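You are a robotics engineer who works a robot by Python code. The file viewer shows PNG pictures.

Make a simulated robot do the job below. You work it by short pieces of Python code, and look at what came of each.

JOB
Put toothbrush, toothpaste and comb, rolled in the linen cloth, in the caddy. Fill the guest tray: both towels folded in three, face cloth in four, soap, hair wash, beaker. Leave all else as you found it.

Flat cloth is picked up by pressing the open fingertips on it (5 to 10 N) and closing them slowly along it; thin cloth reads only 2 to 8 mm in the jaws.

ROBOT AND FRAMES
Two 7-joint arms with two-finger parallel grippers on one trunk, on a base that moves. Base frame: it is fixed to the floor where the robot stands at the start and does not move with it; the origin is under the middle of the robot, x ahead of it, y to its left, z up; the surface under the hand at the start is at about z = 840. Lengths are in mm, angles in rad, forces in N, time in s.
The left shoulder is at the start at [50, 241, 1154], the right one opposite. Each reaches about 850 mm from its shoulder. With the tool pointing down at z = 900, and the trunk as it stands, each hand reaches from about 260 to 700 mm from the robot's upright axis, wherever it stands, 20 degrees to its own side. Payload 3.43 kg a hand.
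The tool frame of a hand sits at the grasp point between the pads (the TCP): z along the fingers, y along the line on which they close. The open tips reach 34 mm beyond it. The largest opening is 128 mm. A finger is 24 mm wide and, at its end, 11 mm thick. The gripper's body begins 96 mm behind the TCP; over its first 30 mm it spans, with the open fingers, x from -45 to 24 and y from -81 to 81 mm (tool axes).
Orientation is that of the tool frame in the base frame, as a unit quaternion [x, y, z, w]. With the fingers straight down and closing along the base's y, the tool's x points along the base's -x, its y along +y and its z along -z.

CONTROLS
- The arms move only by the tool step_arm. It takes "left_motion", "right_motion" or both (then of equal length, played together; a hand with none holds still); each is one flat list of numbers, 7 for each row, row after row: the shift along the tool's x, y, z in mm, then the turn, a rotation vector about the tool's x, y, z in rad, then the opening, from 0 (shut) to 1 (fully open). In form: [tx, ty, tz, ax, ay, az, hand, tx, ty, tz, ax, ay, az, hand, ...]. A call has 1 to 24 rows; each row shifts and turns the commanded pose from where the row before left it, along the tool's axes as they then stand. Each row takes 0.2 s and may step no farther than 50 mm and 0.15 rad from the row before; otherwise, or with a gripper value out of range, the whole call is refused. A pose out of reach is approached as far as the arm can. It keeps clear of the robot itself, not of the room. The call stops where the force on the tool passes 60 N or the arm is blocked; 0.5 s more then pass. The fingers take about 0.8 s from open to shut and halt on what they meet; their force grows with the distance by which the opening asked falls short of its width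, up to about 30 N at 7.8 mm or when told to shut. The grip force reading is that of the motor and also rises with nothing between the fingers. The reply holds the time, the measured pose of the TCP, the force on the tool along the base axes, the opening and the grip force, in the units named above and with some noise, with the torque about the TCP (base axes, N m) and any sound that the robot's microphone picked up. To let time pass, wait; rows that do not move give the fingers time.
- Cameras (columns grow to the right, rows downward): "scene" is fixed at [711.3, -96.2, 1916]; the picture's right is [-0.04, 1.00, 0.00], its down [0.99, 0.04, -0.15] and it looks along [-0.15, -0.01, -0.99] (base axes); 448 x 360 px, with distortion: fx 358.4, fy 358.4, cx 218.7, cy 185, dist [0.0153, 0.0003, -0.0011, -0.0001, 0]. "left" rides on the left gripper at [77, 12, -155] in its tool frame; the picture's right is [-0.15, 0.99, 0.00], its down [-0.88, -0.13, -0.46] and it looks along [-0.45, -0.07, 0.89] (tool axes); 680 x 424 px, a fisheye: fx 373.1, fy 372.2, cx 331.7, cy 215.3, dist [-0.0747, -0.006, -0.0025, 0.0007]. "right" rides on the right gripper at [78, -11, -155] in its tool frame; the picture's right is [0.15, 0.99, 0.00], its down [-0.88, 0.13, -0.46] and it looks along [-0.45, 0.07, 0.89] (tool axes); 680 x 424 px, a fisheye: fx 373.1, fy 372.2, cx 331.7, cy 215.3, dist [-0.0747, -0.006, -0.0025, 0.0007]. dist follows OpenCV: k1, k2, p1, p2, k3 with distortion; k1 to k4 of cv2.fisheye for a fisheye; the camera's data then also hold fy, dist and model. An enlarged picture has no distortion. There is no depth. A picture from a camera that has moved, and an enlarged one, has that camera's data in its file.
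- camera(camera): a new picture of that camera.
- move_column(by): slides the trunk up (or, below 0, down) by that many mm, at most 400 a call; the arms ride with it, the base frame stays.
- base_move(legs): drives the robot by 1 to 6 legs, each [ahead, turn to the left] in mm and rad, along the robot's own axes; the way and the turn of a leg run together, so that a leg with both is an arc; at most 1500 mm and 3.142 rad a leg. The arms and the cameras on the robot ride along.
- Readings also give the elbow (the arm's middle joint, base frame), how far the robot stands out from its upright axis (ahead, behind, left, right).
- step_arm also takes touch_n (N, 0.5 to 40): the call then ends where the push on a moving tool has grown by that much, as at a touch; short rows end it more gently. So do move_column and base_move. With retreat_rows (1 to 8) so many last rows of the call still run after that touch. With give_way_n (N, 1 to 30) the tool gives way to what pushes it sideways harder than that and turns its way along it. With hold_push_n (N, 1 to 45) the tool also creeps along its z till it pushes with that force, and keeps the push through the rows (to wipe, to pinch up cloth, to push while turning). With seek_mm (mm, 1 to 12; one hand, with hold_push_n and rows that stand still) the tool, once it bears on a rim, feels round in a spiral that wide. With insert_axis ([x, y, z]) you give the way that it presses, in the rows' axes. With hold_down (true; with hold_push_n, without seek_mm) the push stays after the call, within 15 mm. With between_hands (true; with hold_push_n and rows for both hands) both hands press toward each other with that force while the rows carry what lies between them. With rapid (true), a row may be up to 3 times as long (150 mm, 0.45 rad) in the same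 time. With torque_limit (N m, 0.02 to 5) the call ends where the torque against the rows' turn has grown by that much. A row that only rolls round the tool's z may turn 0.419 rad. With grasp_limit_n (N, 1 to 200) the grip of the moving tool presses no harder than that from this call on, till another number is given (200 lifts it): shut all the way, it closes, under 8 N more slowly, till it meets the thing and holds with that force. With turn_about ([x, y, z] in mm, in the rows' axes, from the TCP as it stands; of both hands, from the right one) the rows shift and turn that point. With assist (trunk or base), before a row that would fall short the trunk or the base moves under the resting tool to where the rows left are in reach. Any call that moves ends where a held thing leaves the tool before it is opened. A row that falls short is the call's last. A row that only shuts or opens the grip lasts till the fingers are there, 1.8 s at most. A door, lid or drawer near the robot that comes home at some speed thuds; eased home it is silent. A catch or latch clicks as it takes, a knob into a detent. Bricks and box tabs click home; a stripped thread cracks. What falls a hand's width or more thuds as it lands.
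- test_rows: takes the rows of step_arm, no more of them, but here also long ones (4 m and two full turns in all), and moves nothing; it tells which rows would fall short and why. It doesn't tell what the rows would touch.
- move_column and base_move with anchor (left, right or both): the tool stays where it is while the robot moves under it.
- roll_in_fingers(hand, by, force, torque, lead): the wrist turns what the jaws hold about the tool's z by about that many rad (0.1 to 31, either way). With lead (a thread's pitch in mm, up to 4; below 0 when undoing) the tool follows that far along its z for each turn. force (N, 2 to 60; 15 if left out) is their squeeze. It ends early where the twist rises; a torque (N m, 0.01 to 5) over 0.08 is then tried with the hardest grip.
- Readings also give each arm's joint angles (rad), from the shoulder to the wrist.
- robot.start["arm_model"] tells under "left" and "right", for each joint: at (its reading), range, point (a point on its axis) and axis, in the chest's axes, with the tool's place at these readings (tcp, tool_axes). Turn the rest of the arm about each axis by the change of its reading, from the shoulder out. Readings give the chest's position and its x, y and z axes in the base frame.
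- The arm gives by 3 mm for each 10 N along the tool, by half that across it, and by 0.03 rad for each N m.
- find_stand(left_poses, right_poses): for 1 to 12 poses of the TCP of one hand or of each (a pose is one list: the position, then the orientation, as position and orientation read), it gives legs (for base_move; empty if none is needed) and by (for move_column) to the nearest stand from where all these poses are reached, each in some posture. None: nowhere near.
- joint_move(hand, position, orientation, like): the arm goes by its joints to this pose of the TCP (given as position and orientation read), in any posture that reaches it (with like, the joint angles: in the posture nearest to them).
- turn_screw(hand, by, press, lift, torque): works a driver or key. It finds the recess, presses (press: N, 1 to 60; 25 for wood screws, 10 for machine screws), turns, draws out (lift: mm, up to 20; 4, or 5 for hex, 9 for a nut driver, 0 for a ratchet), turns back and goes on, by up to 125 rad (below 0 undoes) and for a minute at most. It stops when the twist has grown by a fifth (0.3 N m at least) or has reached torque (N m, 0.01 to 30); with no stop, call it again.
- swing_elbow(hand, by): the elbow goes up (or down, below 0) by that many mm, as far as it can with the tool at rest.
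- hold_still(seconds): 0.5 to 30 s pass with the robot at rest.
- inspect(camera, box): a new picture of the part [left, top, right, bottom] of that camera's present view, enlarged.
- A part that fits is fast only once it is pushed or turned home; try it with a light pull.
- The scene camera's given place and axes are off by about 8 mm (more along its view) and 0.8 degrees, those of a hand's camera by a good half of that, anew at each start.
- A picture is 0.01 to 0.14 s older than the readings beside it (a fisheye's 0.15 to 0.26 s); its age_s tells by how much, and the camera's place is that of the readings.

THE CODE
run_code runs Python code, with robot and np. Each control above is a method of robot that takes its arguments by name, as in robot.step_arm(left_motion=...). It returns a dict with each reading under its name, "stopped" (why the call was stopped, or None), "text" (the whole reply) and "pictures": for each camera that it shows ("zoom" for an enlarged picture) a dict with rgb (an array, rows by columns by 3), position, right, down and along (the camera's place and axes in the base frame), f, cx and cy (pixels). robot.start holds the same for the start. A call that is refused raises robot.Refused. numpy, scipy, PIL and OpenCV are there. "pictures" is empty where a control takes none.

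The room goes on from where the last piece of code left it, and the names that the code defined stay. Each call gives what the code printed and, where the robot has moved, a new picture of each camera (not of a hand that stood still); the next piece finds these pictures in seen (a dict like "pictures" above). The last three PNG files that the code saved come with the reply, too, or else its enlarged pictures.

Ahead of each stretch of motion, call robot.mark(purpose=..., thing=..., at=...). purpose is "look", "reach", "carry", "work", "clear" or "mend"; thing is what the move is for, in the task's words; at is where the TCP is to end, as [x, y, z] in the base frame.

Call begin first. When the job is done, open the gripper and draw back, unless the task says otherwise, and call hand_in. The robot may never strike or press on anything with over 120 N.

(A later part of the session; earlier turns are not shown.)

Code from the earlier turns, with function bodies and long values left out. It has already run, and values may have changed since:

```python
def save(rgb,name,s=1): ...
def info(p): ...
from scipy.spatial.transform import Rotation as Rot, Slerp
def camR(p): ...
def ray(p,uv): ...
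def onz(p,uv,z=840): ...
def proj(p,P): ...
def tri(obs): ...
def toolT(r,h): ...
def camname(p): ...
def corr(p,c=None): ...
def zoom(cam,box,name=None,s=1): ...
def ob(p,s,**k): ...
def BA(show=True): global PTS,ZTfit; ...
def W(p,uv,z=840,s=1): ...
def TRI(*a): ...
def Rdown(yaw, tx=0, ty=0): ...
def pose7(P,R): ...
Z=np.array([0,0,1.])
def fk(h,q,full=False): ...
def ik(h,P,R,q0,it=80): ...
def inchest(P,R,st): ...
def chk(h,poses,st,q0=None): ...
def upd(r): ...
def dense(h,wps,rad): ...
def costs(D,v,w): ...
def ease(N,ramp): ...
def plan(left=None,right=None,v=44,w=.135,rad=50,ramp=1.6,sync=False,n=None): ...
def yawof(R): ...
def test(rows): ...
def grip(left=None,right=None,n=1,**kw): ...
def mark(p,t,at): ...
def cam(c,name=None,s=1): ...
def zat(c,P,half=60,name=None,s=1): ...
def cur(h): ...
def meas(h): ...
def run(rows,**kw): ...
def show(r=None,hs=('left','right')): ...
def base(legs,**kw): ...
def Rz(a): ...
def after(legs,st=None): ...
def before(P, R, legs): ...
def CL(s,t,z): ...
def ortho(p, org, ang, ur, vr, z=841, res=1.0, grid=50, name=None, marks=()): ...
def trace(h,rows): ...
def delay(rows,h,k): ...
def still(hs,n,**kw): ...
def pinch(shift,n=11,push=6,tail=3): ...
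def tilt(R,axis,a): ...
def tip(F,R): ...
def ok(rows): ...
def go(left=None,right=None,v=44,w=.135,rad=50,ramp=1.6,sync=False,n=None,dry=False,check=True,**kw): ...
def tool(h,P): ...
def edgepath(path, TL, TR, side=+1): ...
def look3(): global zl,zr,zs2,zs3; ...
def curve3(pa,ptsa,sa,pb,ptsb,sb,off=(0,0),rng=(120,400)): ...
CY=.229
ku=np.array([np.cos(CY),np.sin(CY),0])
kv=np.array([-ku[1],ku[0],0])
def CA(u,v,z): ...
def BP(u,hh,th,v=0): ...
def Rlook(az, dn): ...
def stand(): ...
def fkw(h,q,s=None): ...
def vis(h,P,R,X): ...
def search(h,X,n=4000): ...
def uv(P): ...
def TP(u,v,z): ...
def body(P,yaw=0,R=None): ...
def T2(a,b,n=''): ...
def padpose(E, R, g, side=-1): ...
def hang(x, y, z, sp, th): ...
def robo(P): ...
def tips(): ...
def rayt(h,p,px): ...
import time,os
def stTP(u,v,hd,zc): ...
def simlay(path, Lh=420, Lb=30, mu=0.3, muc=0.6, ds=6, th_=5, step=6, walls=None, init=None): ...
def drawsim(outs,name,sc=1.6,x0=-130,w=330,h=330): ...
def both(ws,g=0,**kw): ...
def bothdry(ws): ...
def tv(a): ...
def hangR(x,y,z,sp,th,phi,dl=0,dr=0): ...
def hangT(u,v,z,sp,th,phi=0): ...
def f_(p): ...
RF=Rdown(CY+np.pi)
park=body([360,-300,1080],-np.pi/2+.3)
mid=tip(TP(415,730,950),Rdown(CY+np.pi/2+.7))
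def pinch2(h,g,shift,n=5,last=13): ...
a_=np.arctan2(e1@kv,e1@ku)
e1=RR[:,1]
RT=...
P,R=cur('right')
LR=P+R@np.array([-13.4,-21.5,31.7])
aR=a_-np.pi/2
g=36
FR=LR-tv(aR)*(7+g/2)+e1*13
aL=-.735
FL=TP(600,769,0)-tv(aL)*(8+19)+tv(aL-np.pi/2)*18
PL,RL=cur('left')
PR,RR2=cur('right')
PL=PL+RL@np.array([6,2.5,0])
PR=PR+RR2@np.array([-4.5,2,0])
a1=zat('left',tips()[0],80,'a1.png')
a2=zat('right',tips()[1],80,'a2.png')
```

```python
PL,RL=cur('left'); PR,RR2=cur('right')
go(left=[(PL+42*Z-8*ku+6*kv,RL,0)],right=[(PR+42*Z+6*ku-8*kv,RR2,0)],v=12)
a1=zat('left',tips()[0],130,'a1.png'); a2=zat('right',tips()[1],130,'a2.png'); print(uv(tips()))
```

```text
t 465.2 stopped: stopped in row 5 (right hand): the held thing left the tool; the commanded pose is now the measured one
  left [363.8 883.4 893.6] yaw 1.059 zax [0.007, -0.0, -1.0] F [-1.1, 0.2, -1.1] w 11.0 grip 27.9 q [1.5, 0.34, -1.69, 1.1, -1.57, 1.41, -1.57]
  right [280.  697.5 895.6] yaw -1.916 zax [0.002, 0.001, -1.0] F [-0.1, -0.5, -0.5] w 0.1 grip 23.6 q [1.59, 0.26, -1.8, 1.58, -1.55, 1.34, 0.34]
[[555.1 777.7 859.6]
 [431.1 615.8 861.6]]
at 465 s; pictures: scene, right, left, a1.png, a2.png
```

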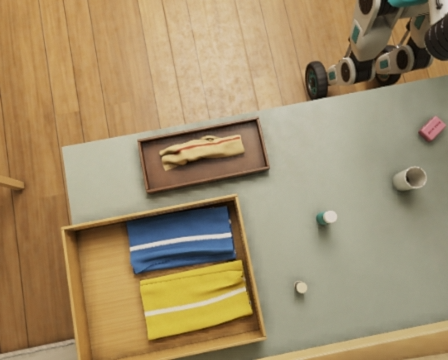

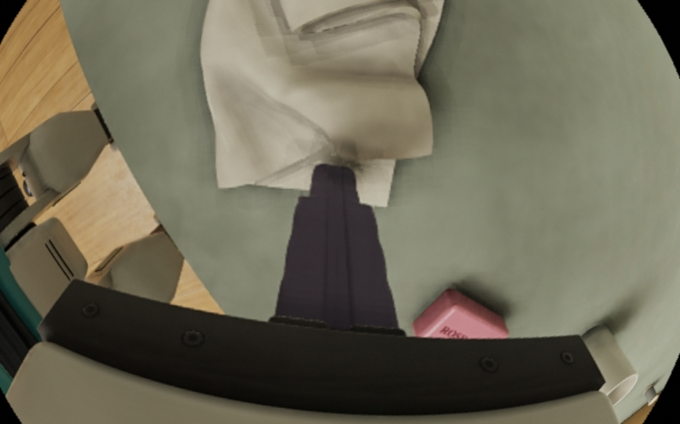

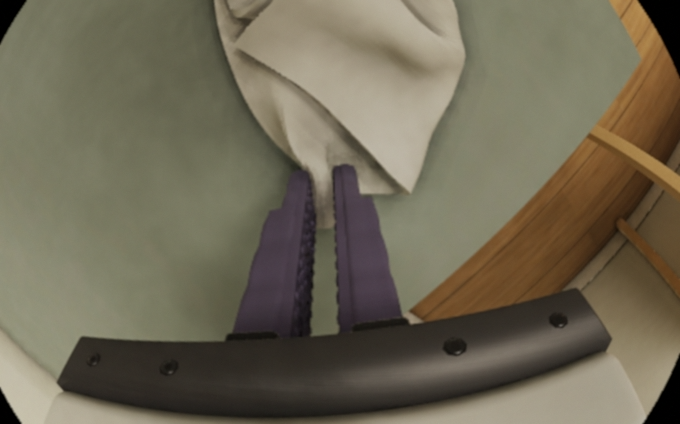

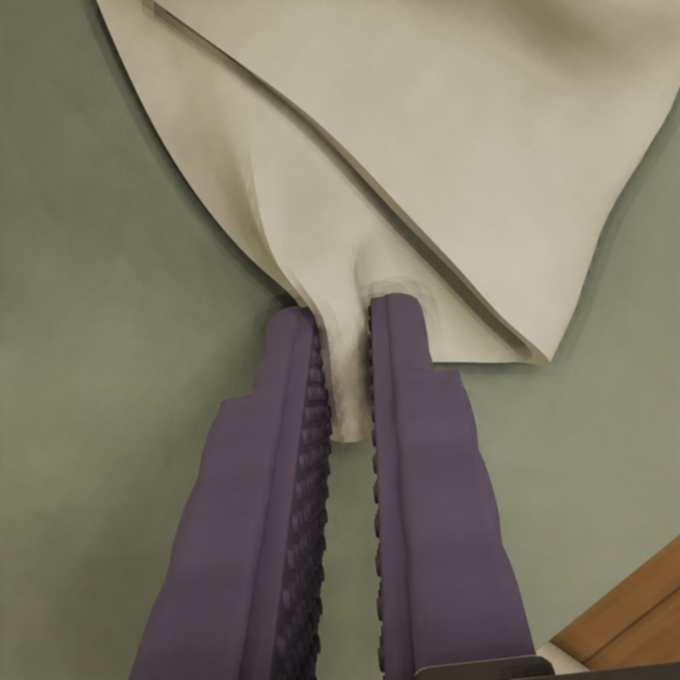

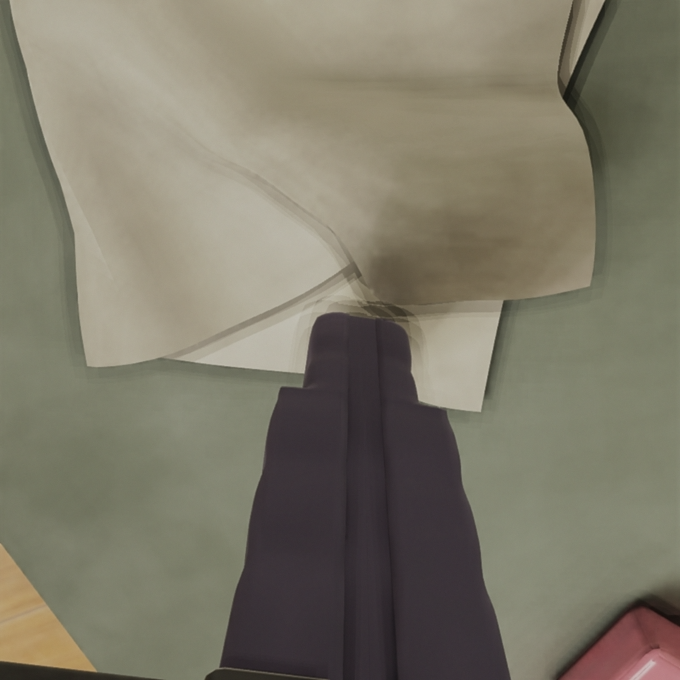

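```python
LR=W(a2,(482,411),845).ravel(); e1=W(a2,(501,300),845).ravel()-LR; e1/=np.linalg.norm(e1); e2=W(a2,(305,374),845).ravel()-LR; e2/=np.linalg.norm(e2)
print(np.round(uv(LR),1),np.round([e1@ku,e1@kv,e2@ku,e2@kv],2))
for px in [(590,288),(500,300),(390,303),(355,270)]:
    q=W(a2,px,855).ravel()-LR; print(px,round(q@e1),round(q@e2))
a_=np.arctan2(e1@kv,e1@ku); RR=Rdown(CY+a_-np.pi/2); e1=RR[:,1]; e2=RR[:,0]; RT=tilt(RR,e2,.07)
if (RT@[0,-1,0])[2]>0: RT=tilt(RR,e2,-.07)
Ft=LR+e1*9+e2*14; Ft[2]=858
PL,RL=cur('left'); TL=PL+34*RL[:,2]; RL2=RL@Rot.from_rotvec([0,.18,0]).as_matrix()
if RL2[:,2]@RL[:,0]<0: RL2=RL@Rot.from_rotvec([0,-.18,0]).as_matrix()
P,R=cur('right')
go(left=[(*tip(TL,RL2),0)],right=[(P+10*Z-6*e1,R,0),(*tip(Ft+10*Z-4*e1,RT),0),(*tip(Ft,RT),0)],v=14,rad=6)
a2=zat('right',tips()[1],100,'a2.png'); print(uv(tips()))
```

```text
[[454.9 582.1 845. ]] [ 0.5  0.9 -0.8  0.6]
(590, 288) 38 -12
(500, 300) 33 7
(390, 303) 30 32
(355, 270) 38 41
t 468.9 stopped: None
  left [364.2 888.1 894.9] yaw 1.055 zax [-0.077, -0.16, -0.984] F [0.5, 0.5, -0.9] w 11.0 grip 27.1 q [1.46, 0.32, -1.61, 0.9, -1.43, 1.47, -1.77]
  right [298.1 680.7 890.4] yaw -0.273 zax [0.027, 0.067, -0.997] F [-0.3, 0.0, -0.9] w 0.1 grip 23.1 q [1.58, 0.36, -1.8, 1.63, -1.6, 1.27, -1.34]
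[[552.5 777.5 861.4]
 [446.3 597.3 856.5]]
at 469 s; pictures: scene, right, left, a2.png
```

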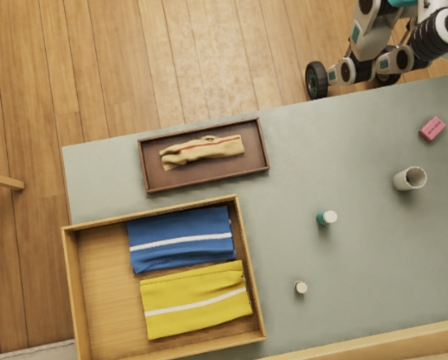

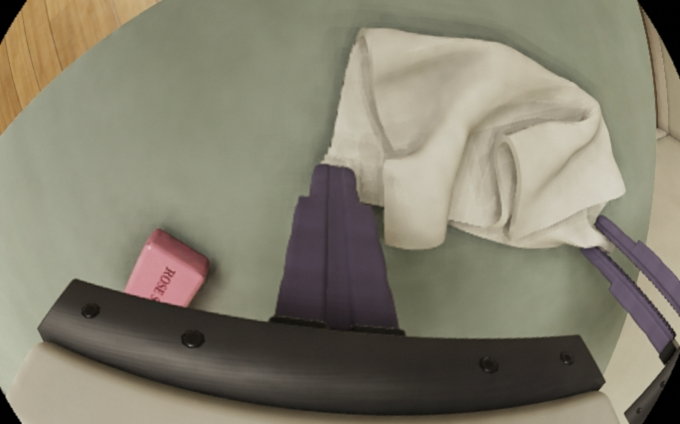

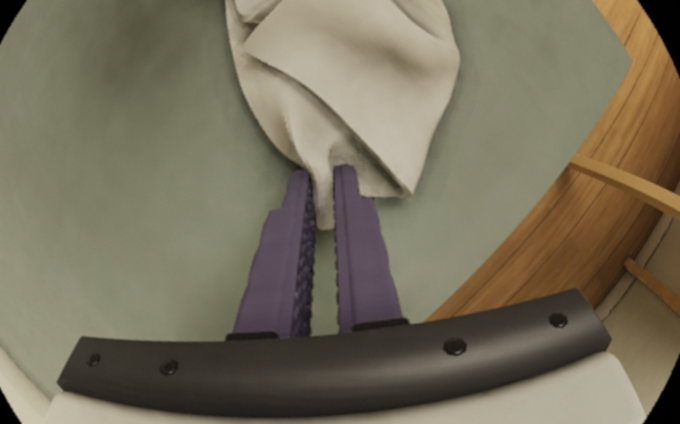

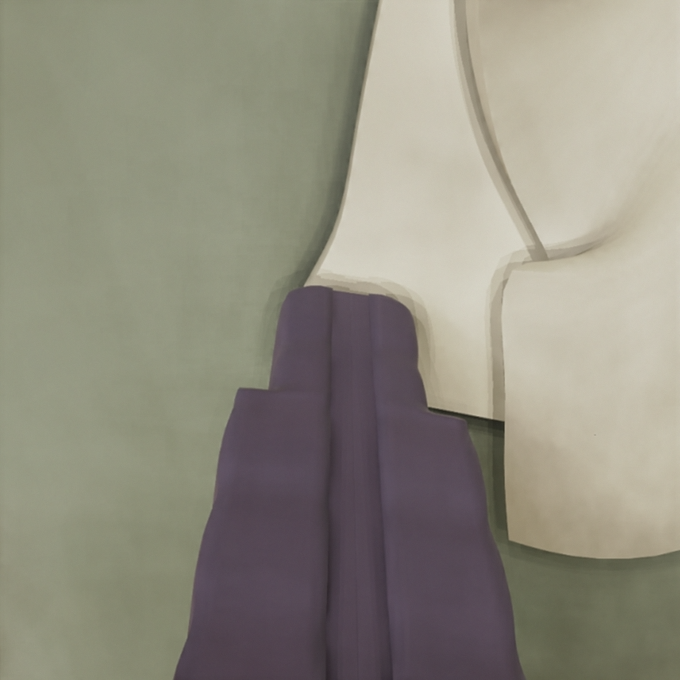

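```python
print([np.round(tool('right',W(a2,px,845).ravel()),1).tolist() for px in [(305,286),(430,408),(503,421)]])
P,R=cur('right'); Ft=P+34*R[:,2]+e1*3+e2*1; Ft[2]=846.5
go(right=[(*tip(Ft,RT),0)],v=5,ramp=0)
still(['right'],3,hold_push_n=4)
s=RT.T@(e1*19.5); n=6
rows=np.zeros((n+1,7)); rows[:n,6]=np.linspace(0,42,n+1)[1:]/128; rows[n,6]=42/128; rows[1:,:3]=s/n; rows[0,1]=.01
run({'right':rows},hold_push_n=4)
P,R=cur('right'); rv=Rot.from_matrix(R.T@RR).as_rotvec()
rows=np.zeros((4,7)); rows[:,6]=42/128; rows[:2,3:6]=rv/2
run({'right':rows},hold_push_n=6,turn_about=[0,0,34])
a2=zat('right',tips()[1],100,'a2.png'); print(uv(tips()))
print([np.round(tool('right',W(a2,px,845).ravel()),1).tolist() for px in [(228,270)]])
```

```text
[[7.2, -7.3, 44.9], [-13.3, 19.0, 47.0], [-14.3, 33.2, 48.0]]
t 469.7 stopped: None
  right [298.  682.7 880.5] yaw -0.273 zax [0.023, 0.065, -0.998] F [0.0, -0.5, -0.2] w 0.1 grip 23.6 q [1.56, 0.35, -1.81, 1.61, -1.61, 1.26, -1.34]
t 470.5 stopped: None
  right [298.5 684.9 878.7] yaw -0.275 zax [0.017, 0.064, -0.998] F [-0.4, -0.9, 2.9] w 0.1 grip 23.7 q [1.55, 0.34, -1.81, 1.6, -1.61, 1.26, -1.35]
t 472.9 stopped: None
  right [303.8 702.6 878.7] yaw -0.271 zax [0.019, 0.064, -0.998] F [0.0, -1.3, 2.4] w 42.3 grip 0.5 q [1.55, 0.28, -1.8, 1.52, -1.6, 1.27, -1.37]
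t 473.9 stopped: None
  right [304.4 704.7 878.1] yaw -0.269 zax [0.0, 0.0, -1.0] F [-0.2, -1.4, 6.1] w 42.2 grip 0.1 q [1.55, 0.22, -1.81, 1.44, -1.56, 1.33, -1.4]
[[552.3 777.5 861.4]
 [456.4 617.2 844.1]]
[[11.9, -20.4, 33.1]]
at 474 s; pictures: scene, right, a2.png
```

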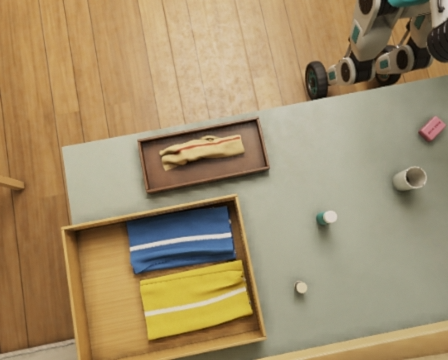

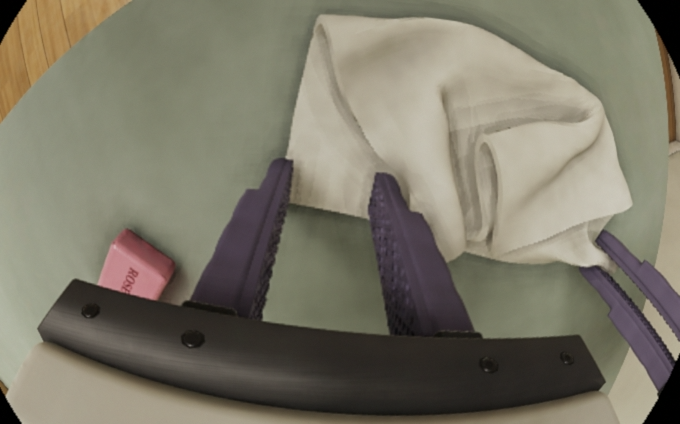

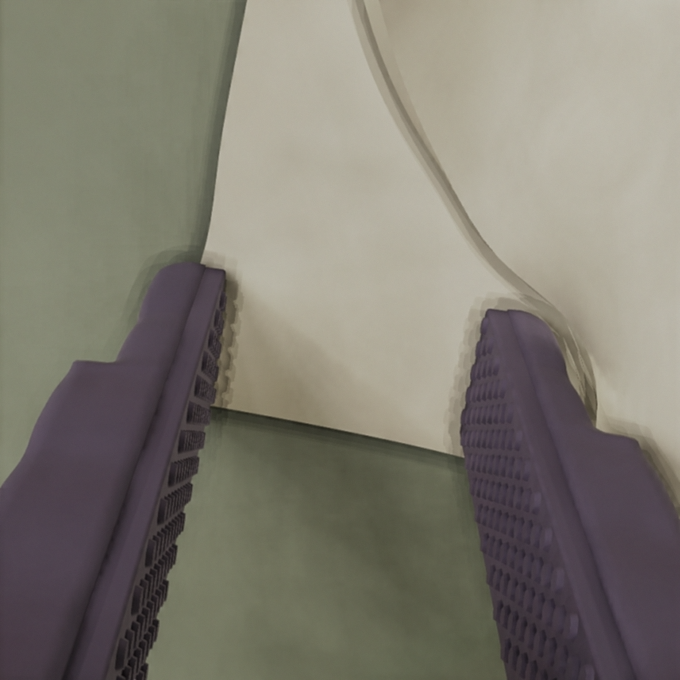

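```python
run({'right':pinch2('right',42,e1*12,n=8,last=11)},hold_push_n=6)
a2=zat('right',tips()[1],100,'a2.png'); print(uv(tips()))
```

```text
t 477.2 stopped: None
  right [307.7 715.9 877.3] yaw -0.273 zax [0.0, 0.0, -1.0] F [-1.6, -2.3, 7.7] w 4.5 grip 29.5 q [1.54, 0.18, -1.8, 1.39, -1.56, 1.33, -1.41]
[[552.2 777.6 861.5]
 [462.2 627.4 843.3]]
at 477 s; pictures: scene, right, a2.png
```

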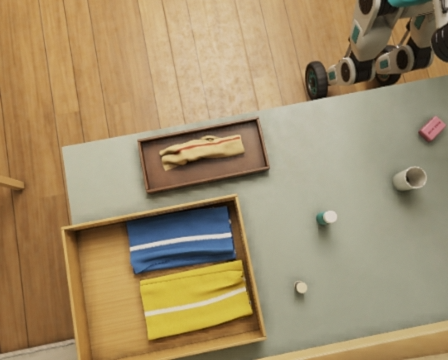

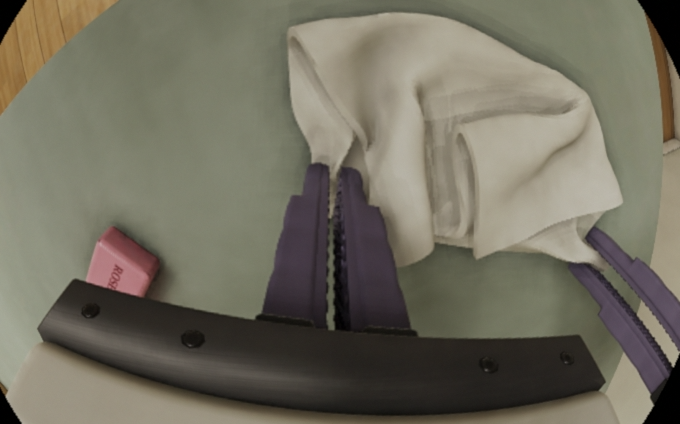

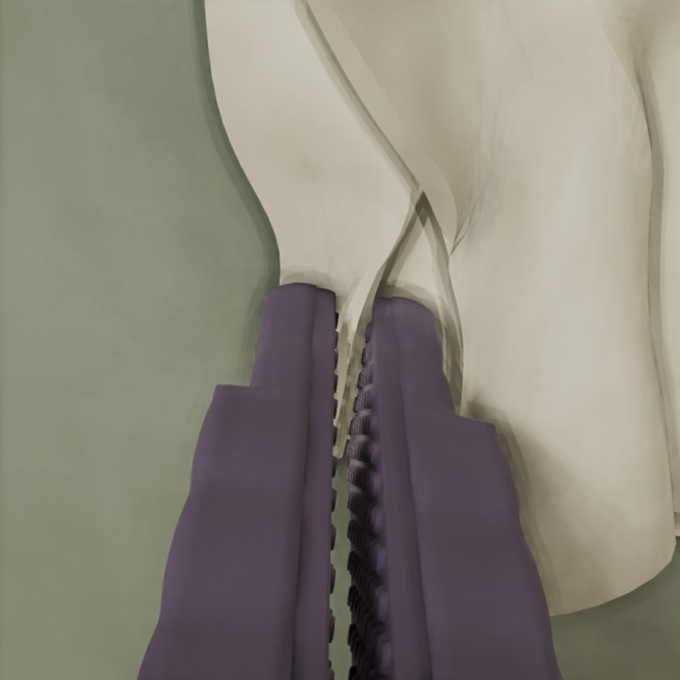

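```python
def hangF(u,v,z,sp,th,phi=0,dz=10,du=0):
    M=Rz(CY+phi); o=[]
    RLh=M@tilt(tilt(Rdown(np.pi/2),[1,0,0],-.18),[0,1,0],-th); RRh=M@tilt(tilt(Rdown(0),[1,0,0],.05),[0,1,0],-th)
    return [tip(TP(u,v,z)+M@[0,sp/2,0],RLh),tip(TP(u,v,z+dz)+M@[du,-sp/2,0],RRh)]
def bothF(ws,g=0,**kw):
    H=[hangF(*w) for w in ws]
    return go(left=[(*h[0],g) for h in H],right=[(*h[1],g) for h in H],sync=True,**kw)
H=hangF(505,700,890,175,0,-.54); print(np.round(H[0][1][:,2],2),np.round(meas('left')[1][:,2],2),np.round(H[1][1][:,2],2),np.round(H[1][1][:,1],2),np.round(meas('right')[1][:,1],2))
mark('work','fold face cloth in half',TP(520,745,1110))
bothF([(503,700,900,175,.03,-.53,-5),(505,680,990,176,.15,-.25,5),(528,660,1085,177,.3,0,10)],v=24,rad=25)
time.sleep(1.5)
pl=zoom('left',[0,0,680,424],'l.png'); pr=zoom('right',[0,0,680,424],'r.png')
```

```text
[-0.1 -0.2 -1. ] [-0.1 -0.2 -1. ] [ 0.   0.1 -1. ] [0.3 0.9 0.1] [0.3 1.  0. ]
t 480.3 stopped: None
  left [ 333.6  852.5 1115.8] yaw 1.799 zax [0.331, -0.105, -0.938] F [1.4, 1.6, -0.1] w 10.8 grip 26.7 q [1.85, 0.6, -1.51, 1.62, -1.49, 1.46, -0.58]
  right [ 374.1  674.8 1124.4] yaw 0.245 zax [0.277, 0.119, -0.954] F [-0.6, -0.2, 0.1] w 4.3 grip 29.5 q [1.94, 0.4, -1.6, 1.52, -1.49, 1.53, -2.0]
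at 482 s; pictures: scene, right, left, l.png, r.png
```

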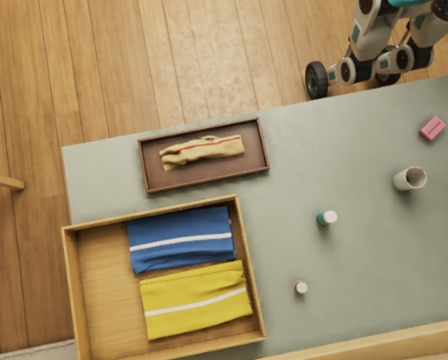

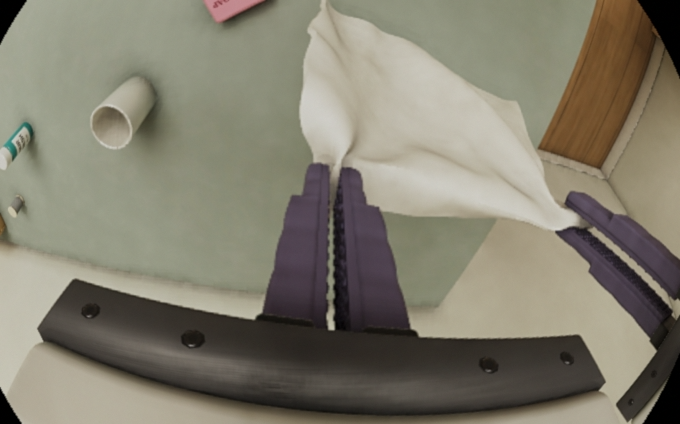

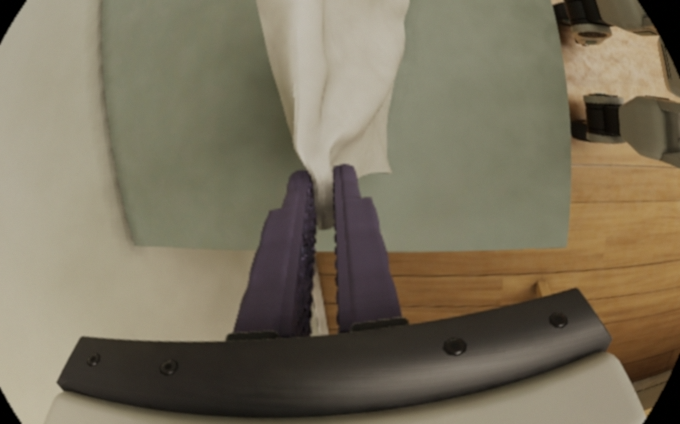

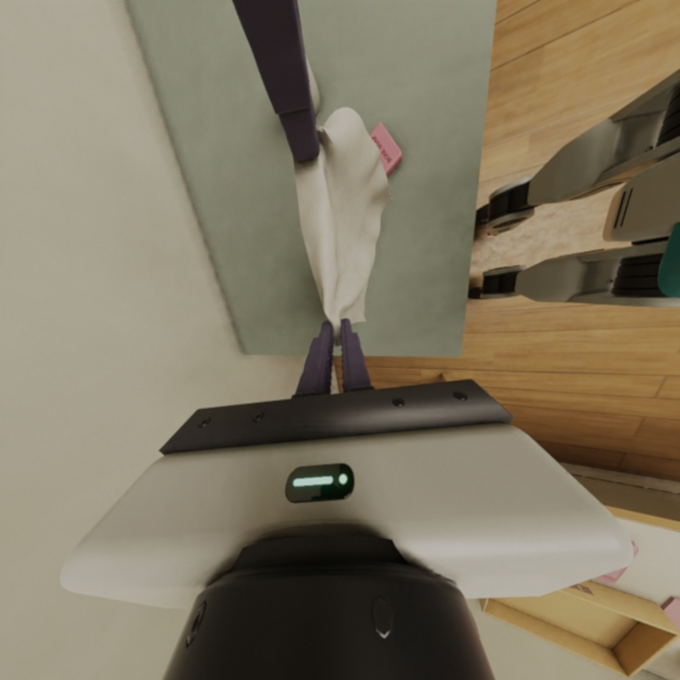

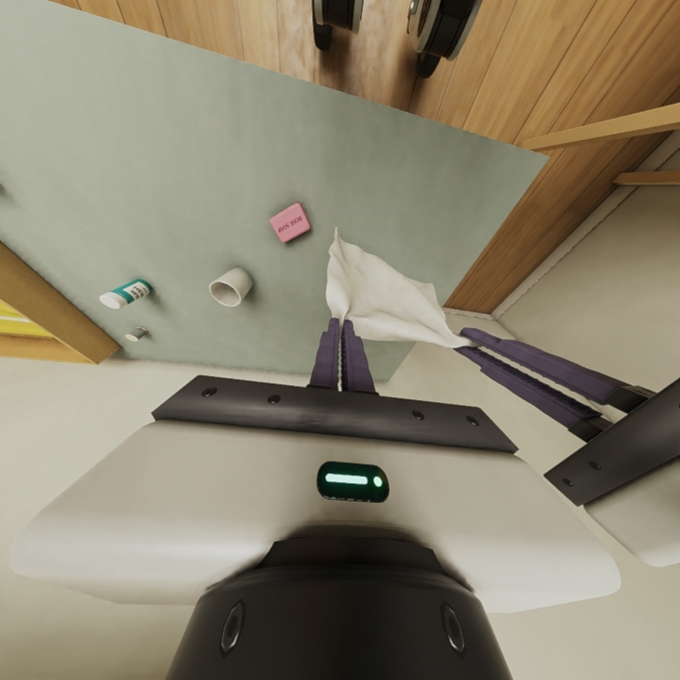

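```python
a1=zoom('left',[240,0,460,220],'a1.png'); a2=zoom('right',[280,0,600,250],'a2.png')
for l_,r_ in [((365,321),(432,283)),((390,200),(336,227))]:
    Q=TRI((pl,l_,1),(pr,r_,1)); print(np.round(uv(Q[0])),Q[1])
print(uv(tips()))
```

```text
[[523. 778. 906.]] [1.2, 1.2]
[[459. 555. 886.]] [0.0, 0.0]
[[ 528.6  748.5 1083.9]
 [ 527.6  574.1 1092. ]]
at 482 s; pictures: a1.png, a2.png
```

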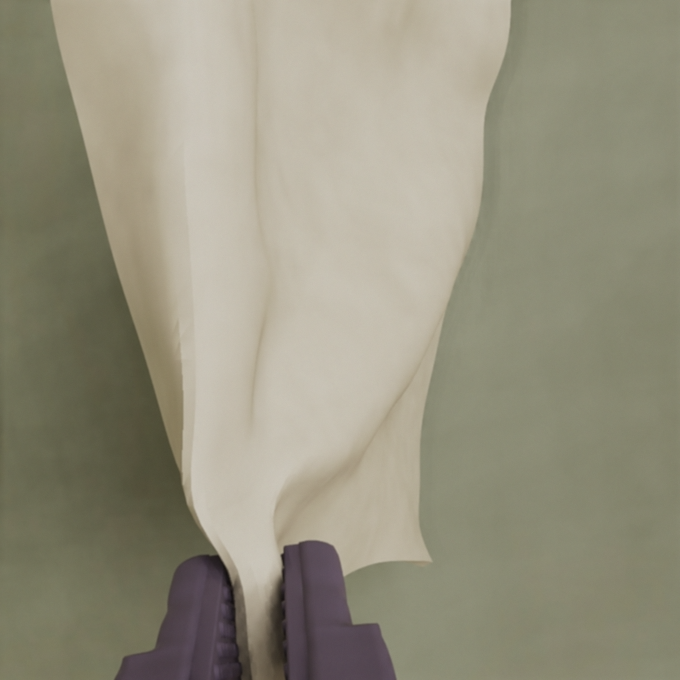

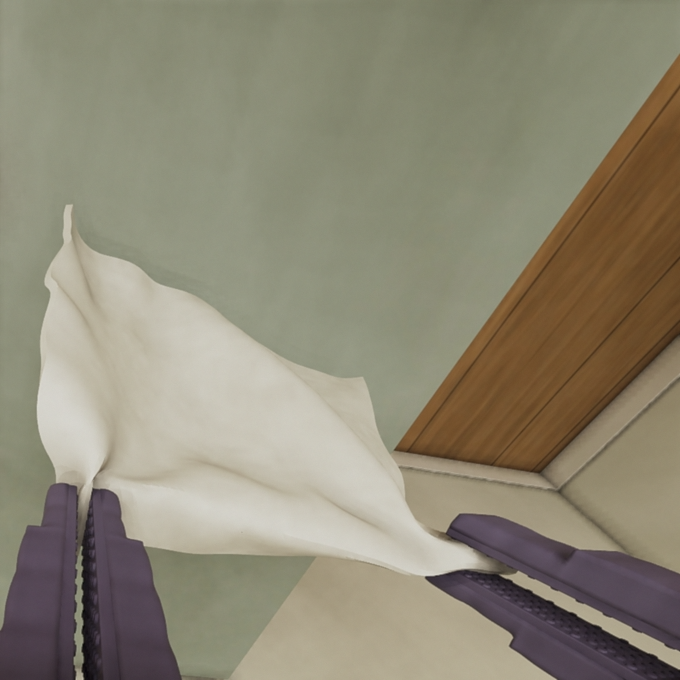

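```python
mark('mend','face cloth',TP(534,752,880))
bothF([(440,664,1060,174,.25,0,36),(368,664,1032,174,.15,0,42),(385,664,1012,174,.12,0,42),(425,664,975,174,.1,0,42),(480,664,918,174,.05,0,42,4),(520,664,868,174,.03,0,28,26),(533,664,851,174,0,0,2,48)],v=22,rad=18)
print(uv(tips()))
pl=zoom('left',[0,0,680,424],'l.png'); pr=zoom('right',[0,0,680,424],'r.png')
```

```text
t 487.1 stopped: None
  left [347.1 857.5 883.7] yaw 1.798 zax [0.045, -0.171, -0.984] F [-0.4, -0.3, 1.0] w 10.6 grip 26.3 q [1.45, 0.44, -1.64, 1.25, -1.51, 1.29, -0.81]
  right [436.7 690.3 886.4] yaw 0.233 zax [-0.013, 0.045, -0.999] F [-0.7, 0.1, -0.3] w 4.3 grip 29.9 q [1.49, 0.12, -1.72, 0.81, -1.48, 1.37, -2.43]
[[532.9 750.3 850.2]
 [581.9 574.7 852.4]]
at 487 s; pictures: scene, right, left, l.png, r.png
```

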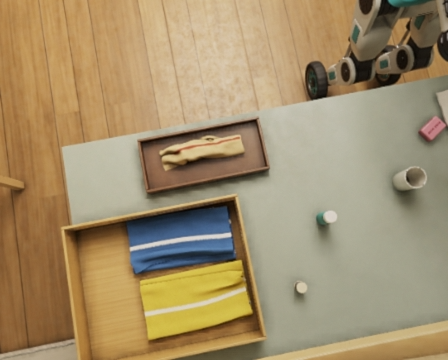

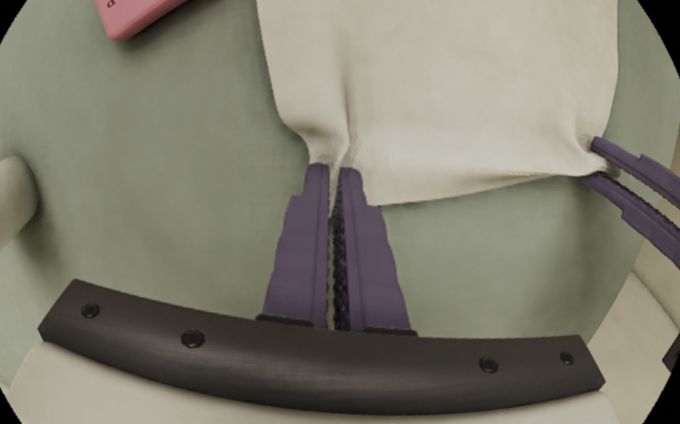

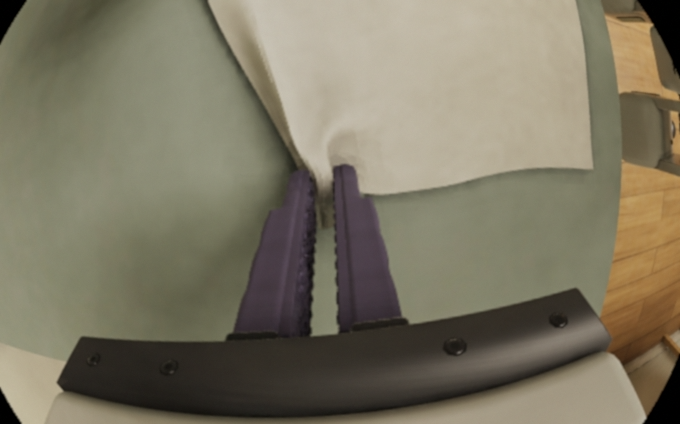

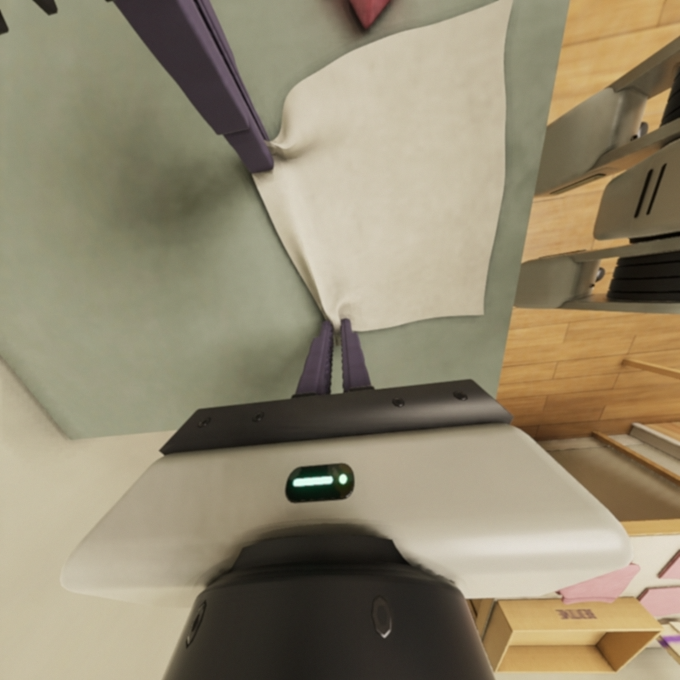

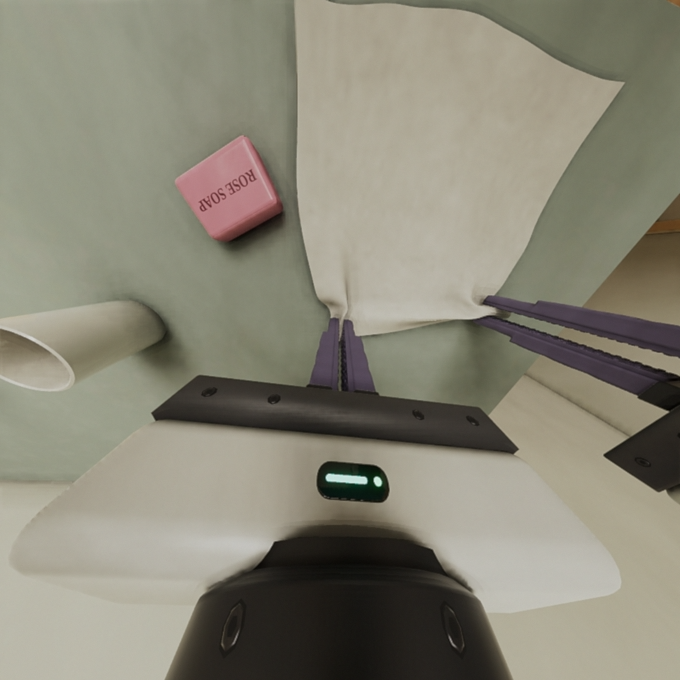

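```python
PL,RL=cur('left'); PR,RR=cur('right')
go(left=[(PL-3*Z,RL,0)],right=[(PR-6*Z,RR,0)],v=4,ramp=0)
still(['left','right'],3,hold_push_n=3)
def openrows(h,g0,g1,shift,n=6):
    P,R=cur(h); s=R.T@np.array(shift,float); r=np.zeros((n+1,7)); r[:n,6]=np.linspace(g0,g1,n+1)[1:]/128; r[n,6]=g1/128; r[1:,:3]=s/n; r[0,1]=.01; return r
run({'left':openrows('left',11,54,ku*21),'right':openrows('right',4,44,-kv*19)},hold_push_n=3)
PL,RL=cur('left'); PR,RR=cur('right')
H=hangT(480,640,915,228,0,0)
go(left=[(PL+35*Z,RL,54),(*H[0],40)],right=[(PR+35*Z,RR,44),(*H[1],40)],v=30,rad=20,sync=True)
cl=cam('left'); cr=cam('right')
im1=ortho(cl,(0,0),CY,(320,640),(620,820),z=844,res=.5,grid=20); im2=ortho(cr,(0,0),CY,(320,640),(420,620),z=844,res=.5,grid=20)
save(np.hstack([im1,im2]),'o.png'); pl=zoom('left',[0,0,680,424],'l.png')
```

```text
t 487.8 stopped: None
  left [347.1 858.2 881.8] yaw 1.799 zax [0.045, -0.171, -0.984] F [0.5, -1.0, 0.0] w 10.6 grip 26.3 q [1.45, 0.44, -1.65, 1.25, -1.51, 1.29, -0.81]
  right [435.9 689.8 881.8] yaw 0.231 zax [-0.011, 0.045, -0.999] F [-0.6, 1.3, 0.2] w 4.3 grip 30.4 q [1.48, 0.11, -1.72, 0.8, -1.48, 1.36, -2.44]
t 488.8 stopped: None
  left [348.3 857.7 879.3] yaw 1.801 zax [0.046, -0.169, -0.984] F [1.0, 0.3, 4.0] w 10.6 grip 26.7 q [1.44, 0.44, -1.65, 1.24, -1.51, 1.28, -0.81]
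  right [435.9 690.5 879.1] yaw 0.231 zax [-0.011, 0.045, -0.999] F [0.2, 0.8, 2.2] w 4.3 grip 29.5 q [1.48, 0.11, -1.72, 0.8, -1.49, 1.36, -2.44]
t 491.0 stopped: None
  left [367.3 862.  878.3] yaw 1.799 zax [0.045, -0.168, -0.985] F [-1.0, -0.1, 3.5] w 54.0 grip 0.1 q [1.44, 0.38, -1.64, 1.11, -1.5, 1.3, -0.89]
  right [439.8 672.9 878.3] yaw 0.231 zax [-0.011, 0.043, -0.999] F [-0.7, 1.5, 2.9] w 43.9 grip 0.0 q [1.48, 0.16, -1.72, 0.85, -1.49, 1.36, -2.44]
t 494.9 stopped: None
  left [294.4 844.  948.9] yaw 1.799 zax [0.003, 0.0, -1.0] F [0.2, -0.3, 0.4] w 39.8 grip 0.1 q [1.61, 0.47, -1.66, 1.53, -1.53, 1.5, -0.54]
  right [350.7 618.1 947.8] yaw -1.343 zax [0.0, 0.0, -1.0] F [-0.3, 0.1, 0.3] w 40.9 grip 0.1 q [1.69, 0.48, -1.77, 1.55, -1.46, 1.43, -0.49]
at 495 s; pictures: scene, right, left, o.png, l.png
```

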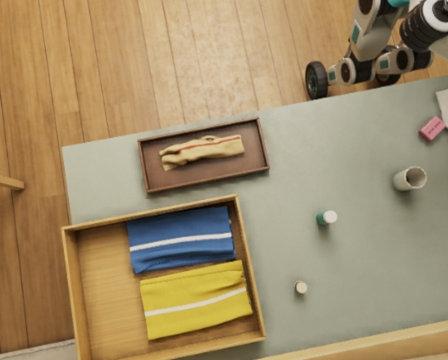

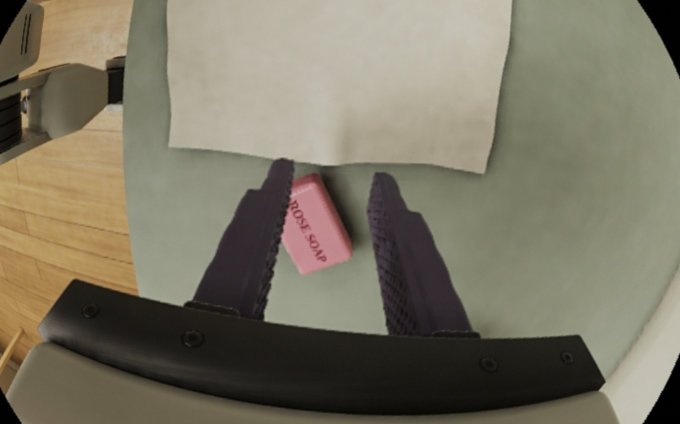

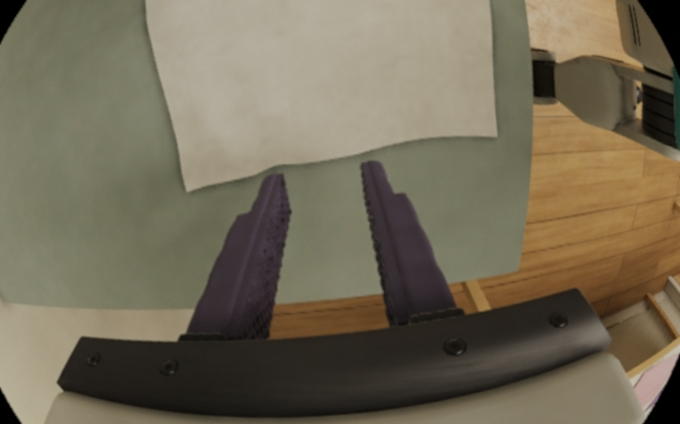

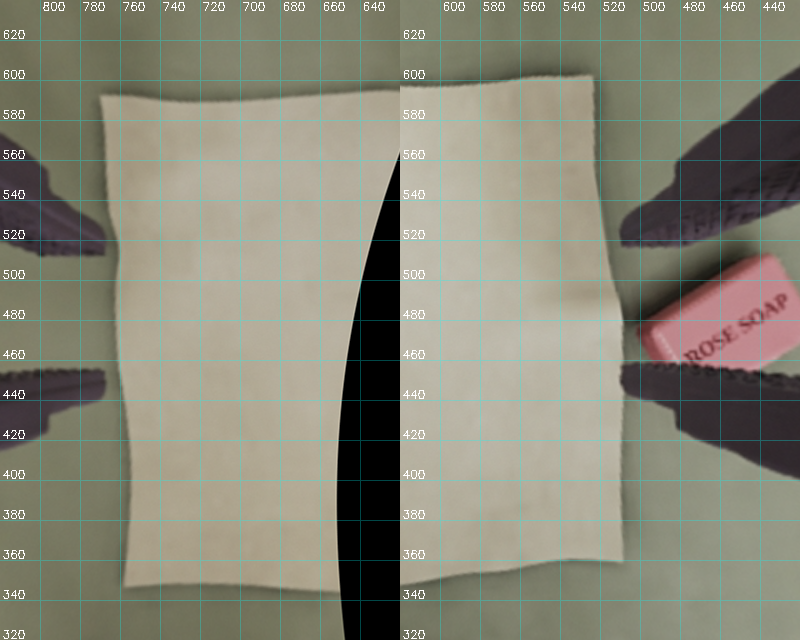

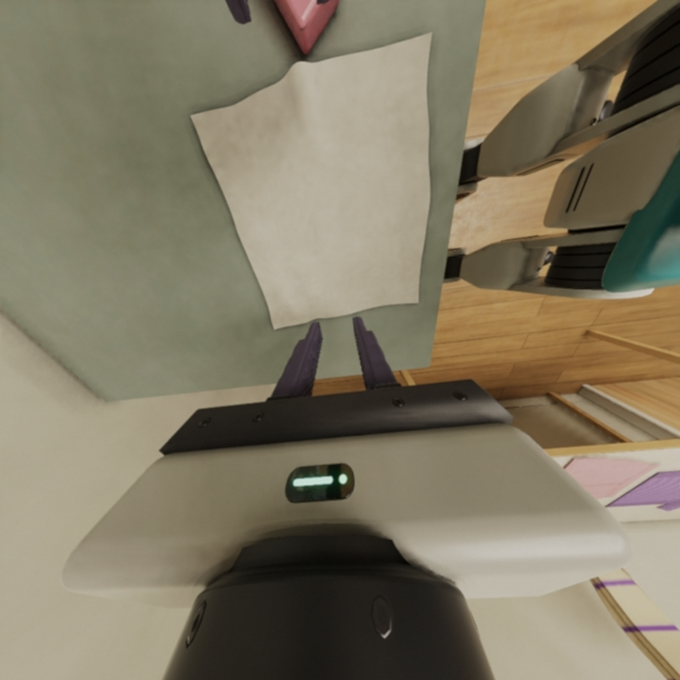

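```python
H1=hangT(475.3,637,846,223,0,.05)
mark('reach','face cloth',H1[0][0])
go(left=[(*H1[0],38)],right=[(*H1[1],38)],sync=True,v=22)
still(['left','right'],4,hold_push_n=6)
run({'left':pinch2('left',38,[0,0,0],n=7,last=12),'right':pinch2('right',38,[0,0,0],n=7,last=12)},hold_push_n=6)
a1=zat('left',tips()[0],100,'a1.png'); a2=zat('right',tips()[1],100,'a2.png'); print(uv(tips()))
```

```text
t 496.6 stopped: None
  left [288.6 837.  878.6] yaw 1.845 zax [0.001, 0.002, -1.0] F [0.1, -0.7, 0.7] w 36.0 grip 0.2 q [1.5, 0.45, -1.72, 1.53, -1.63, 1.38, -0.46]
  right [347.5 622.9 880.5] yaw -1.293 zax [-0.007, 0.008, -1.0] F [-0.3, 0.2, -0.7] w 38.1 grip 0.1 q [1.57, 0.45, -1.82, 1.51, -1.55, 1.32, -0.54]
t 497.9 stopped: None
  left [288.3 836.4 877.2] yaw 1.846 zax [0.007, -0.0, -1.0] F [0.2, 0.1, 5.6] w 37.5 grip 0.8 q [1.49, 0.45, -1.72, 1.53, -1.64, 1.38, -0.46]
  right [348.4 622.7 879.9] yaw -1.293 zax [-0.005, 0.006, -1.0] F [0.2, -1.3, 6.0] w 37.9 grip 0.1 q [1.56, 0.45, -1.82, 1.51, -1.56, 1.31, -0.54]
t 503.1 stopped: None
  left [289.6 835.9 877. ] yaw 1.850 zax [0.002, -0.001, -1.0] F [-0.8, 1.0, 8.0] w 4.4 grip 30.2 q [1.49, 0.45, -1.72, 1.52, -1.63, 1.38, -0.46]
  right [348.2 623.  879.8] yaw -1.285 zax [0.004, 0.002, -1.0] F [0.6, -1.1, 6.7] w 4.6 grip 29.9 q [1.56, 0.45, -1.82, 1.51, -1.57, 1.32, -0.54]
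[[471.8 748.3 843. ]
 [480.7 527.7 845.8]]
at 503 s; pictures: scene, right, left, a1.png, a2.png
```

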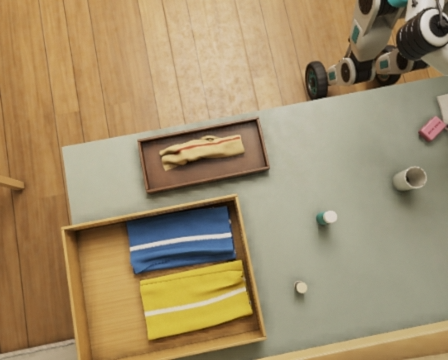

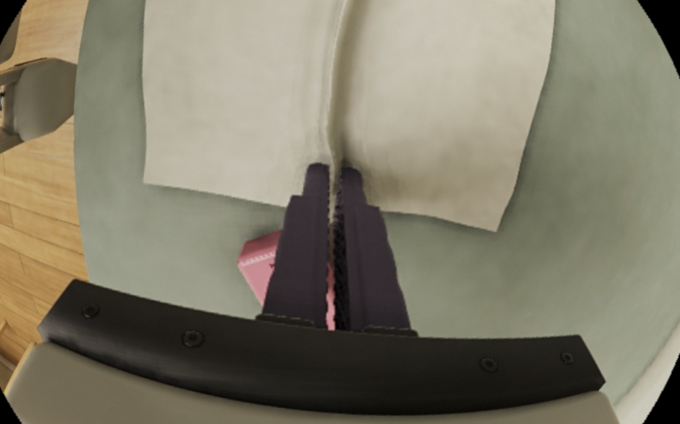

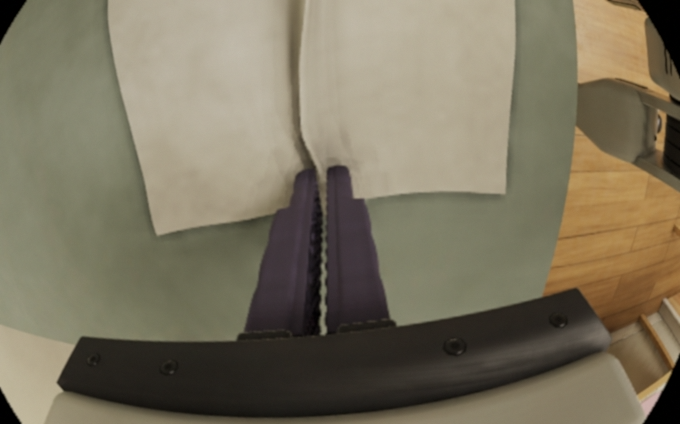

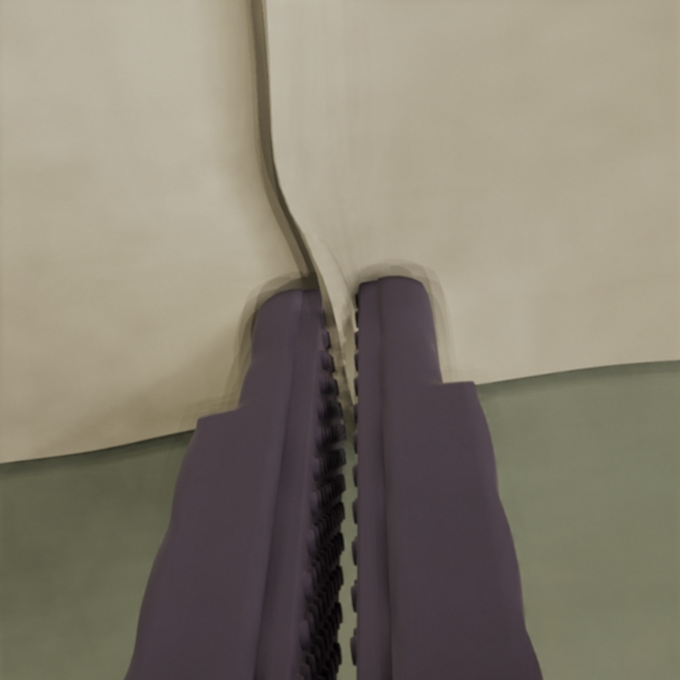

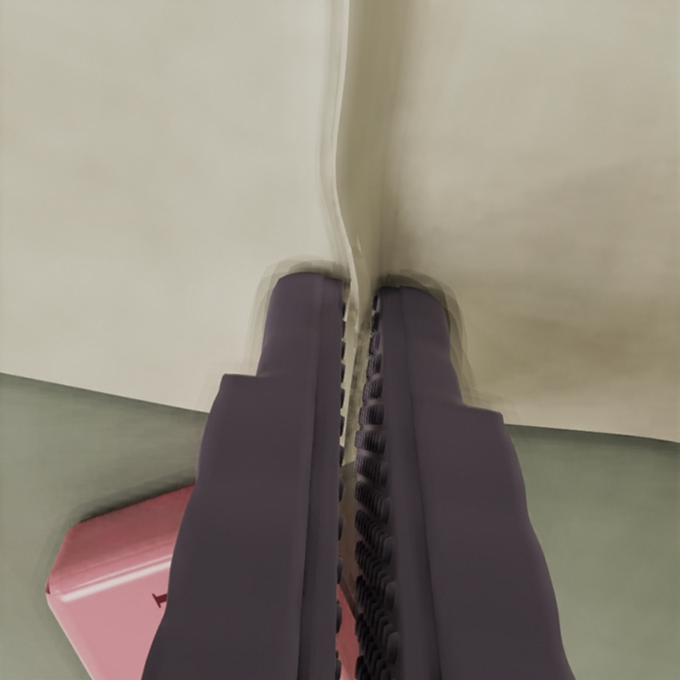

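```python
mark('work','fold face cloth in half',TP(372,762,885))
both([(477,639,930,220,.05,.04),(490,644,968,220,.12,.02),(512,646,970,220,.15,0)],v=26,rad=20)
both([(496,650,948,220,.2),(448,652,906,220,.35),(402,652,868,220,.5),(388,652,856,220,.55)],v=20,rad=20)
o1=hangT(385,652,860,220,.55); o2=hangT(362,652,900,236,.45)
mark('clear','face cloth',o2[0][0])
go(left=[(*o1[0],22)],right=[(*o1[1],22)],v=3,ramp=0,sync=True)
mark('reach','face cloth',TP(435,652,882))
go(left=[(*o2[0],24),(*mid,44),(*tip(TP(435,652,905),RF),62)],right=[(*o2[1],24),(*body([380,-220,1010],-np.pi/2+.15),24),(*park,24)],rad=25,sync=True)
cl=cam('left'); im1=ortho(cl,(0,0),CY,(330,540),(490,820),z=848,res=.5,grid=20,name='o.png'); pr2=zoom('right',[380,0,680,150],'r.png')
```

```text
t 505.3 stopped: None
  left [321.4 851.3 999.2] yaw 1.800 zax [0.148, 0.033, -0.988] F [-1.0, -0.2, -1.2] w 4.3 grip 29.9 q [1.69, 0.49, -1.61, 1.56, -1.6, 1.5, -0.52]
  right [370.9 638.8 999.4] yaw -1.339 zax [0.141, 0.031, -0.989] F [0.1, -0.5, -0.1] w 4.5 grip 30.2 q [1.76, 0.46, -1.72, 1.57, -1.54, 1.45, -0.45]
t 508.4 stopped: None
  left [186.1 825.6 885.3] yaw 1.803 zax [0.505, 0.116, -0.855] F [0.0, -0.1, 0.1] w 4.5 grip 30.6 q [1.47, 0.66, -1.92, 2.37, -2.46, 1.46, 0.26]
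  right [236.7 612.6 884. ] yaw -1.345 zax [0.513, 0.116, -0.851] F [-0.2, 0.4, 0.1] w 4.5 grip 29.8 q [1.59, 0.48, -2.03, 2.32, -2.4, 1.46, 0.47]
t 509.5 stopped: None
  left [184.4 826.5 891.2] yaw 1.803 zax [0.506, 0.115, -0.855] F [-0.2, 0.0, 0.1] w 22.4 grip 0.0 q [1.48, 0.66, -1.91, 2.38, -2.45, 1.47, 0.26]
  right [236.9 611.  887.3] yaw -1.345 zax [0.514, 0.117, -0.85] F [-0.3, -0.4, -0.4] w 22.4 grip 0.2 q [1.6, 0.48, -2.02, 2.33, -2.39, 1.47, 0.47]
t 513.2 stopped: None
  left [275.5 733.2 940.8] yaw -2.907 zax [0.001, 0.006, -1.0] F [0.4, 0.5, -0.7] w 61.4 grip 0.1 q [1.54, 0.24, -1.59, 1.54, -1.6, 1.55, 1.29]
  right [ 261.2  408.4 1079.3] yaw -1.019 zax [0.002, 0.008, -1.0] F [-0.2, -0.9, 0.2] w 24.6 grip 0.1 q [2.02, 1.21, -1.66, 2.11, -1.26, 1.77, -0.95]
at 513 s; pictures: scene, right, left, o.png, r.png
```

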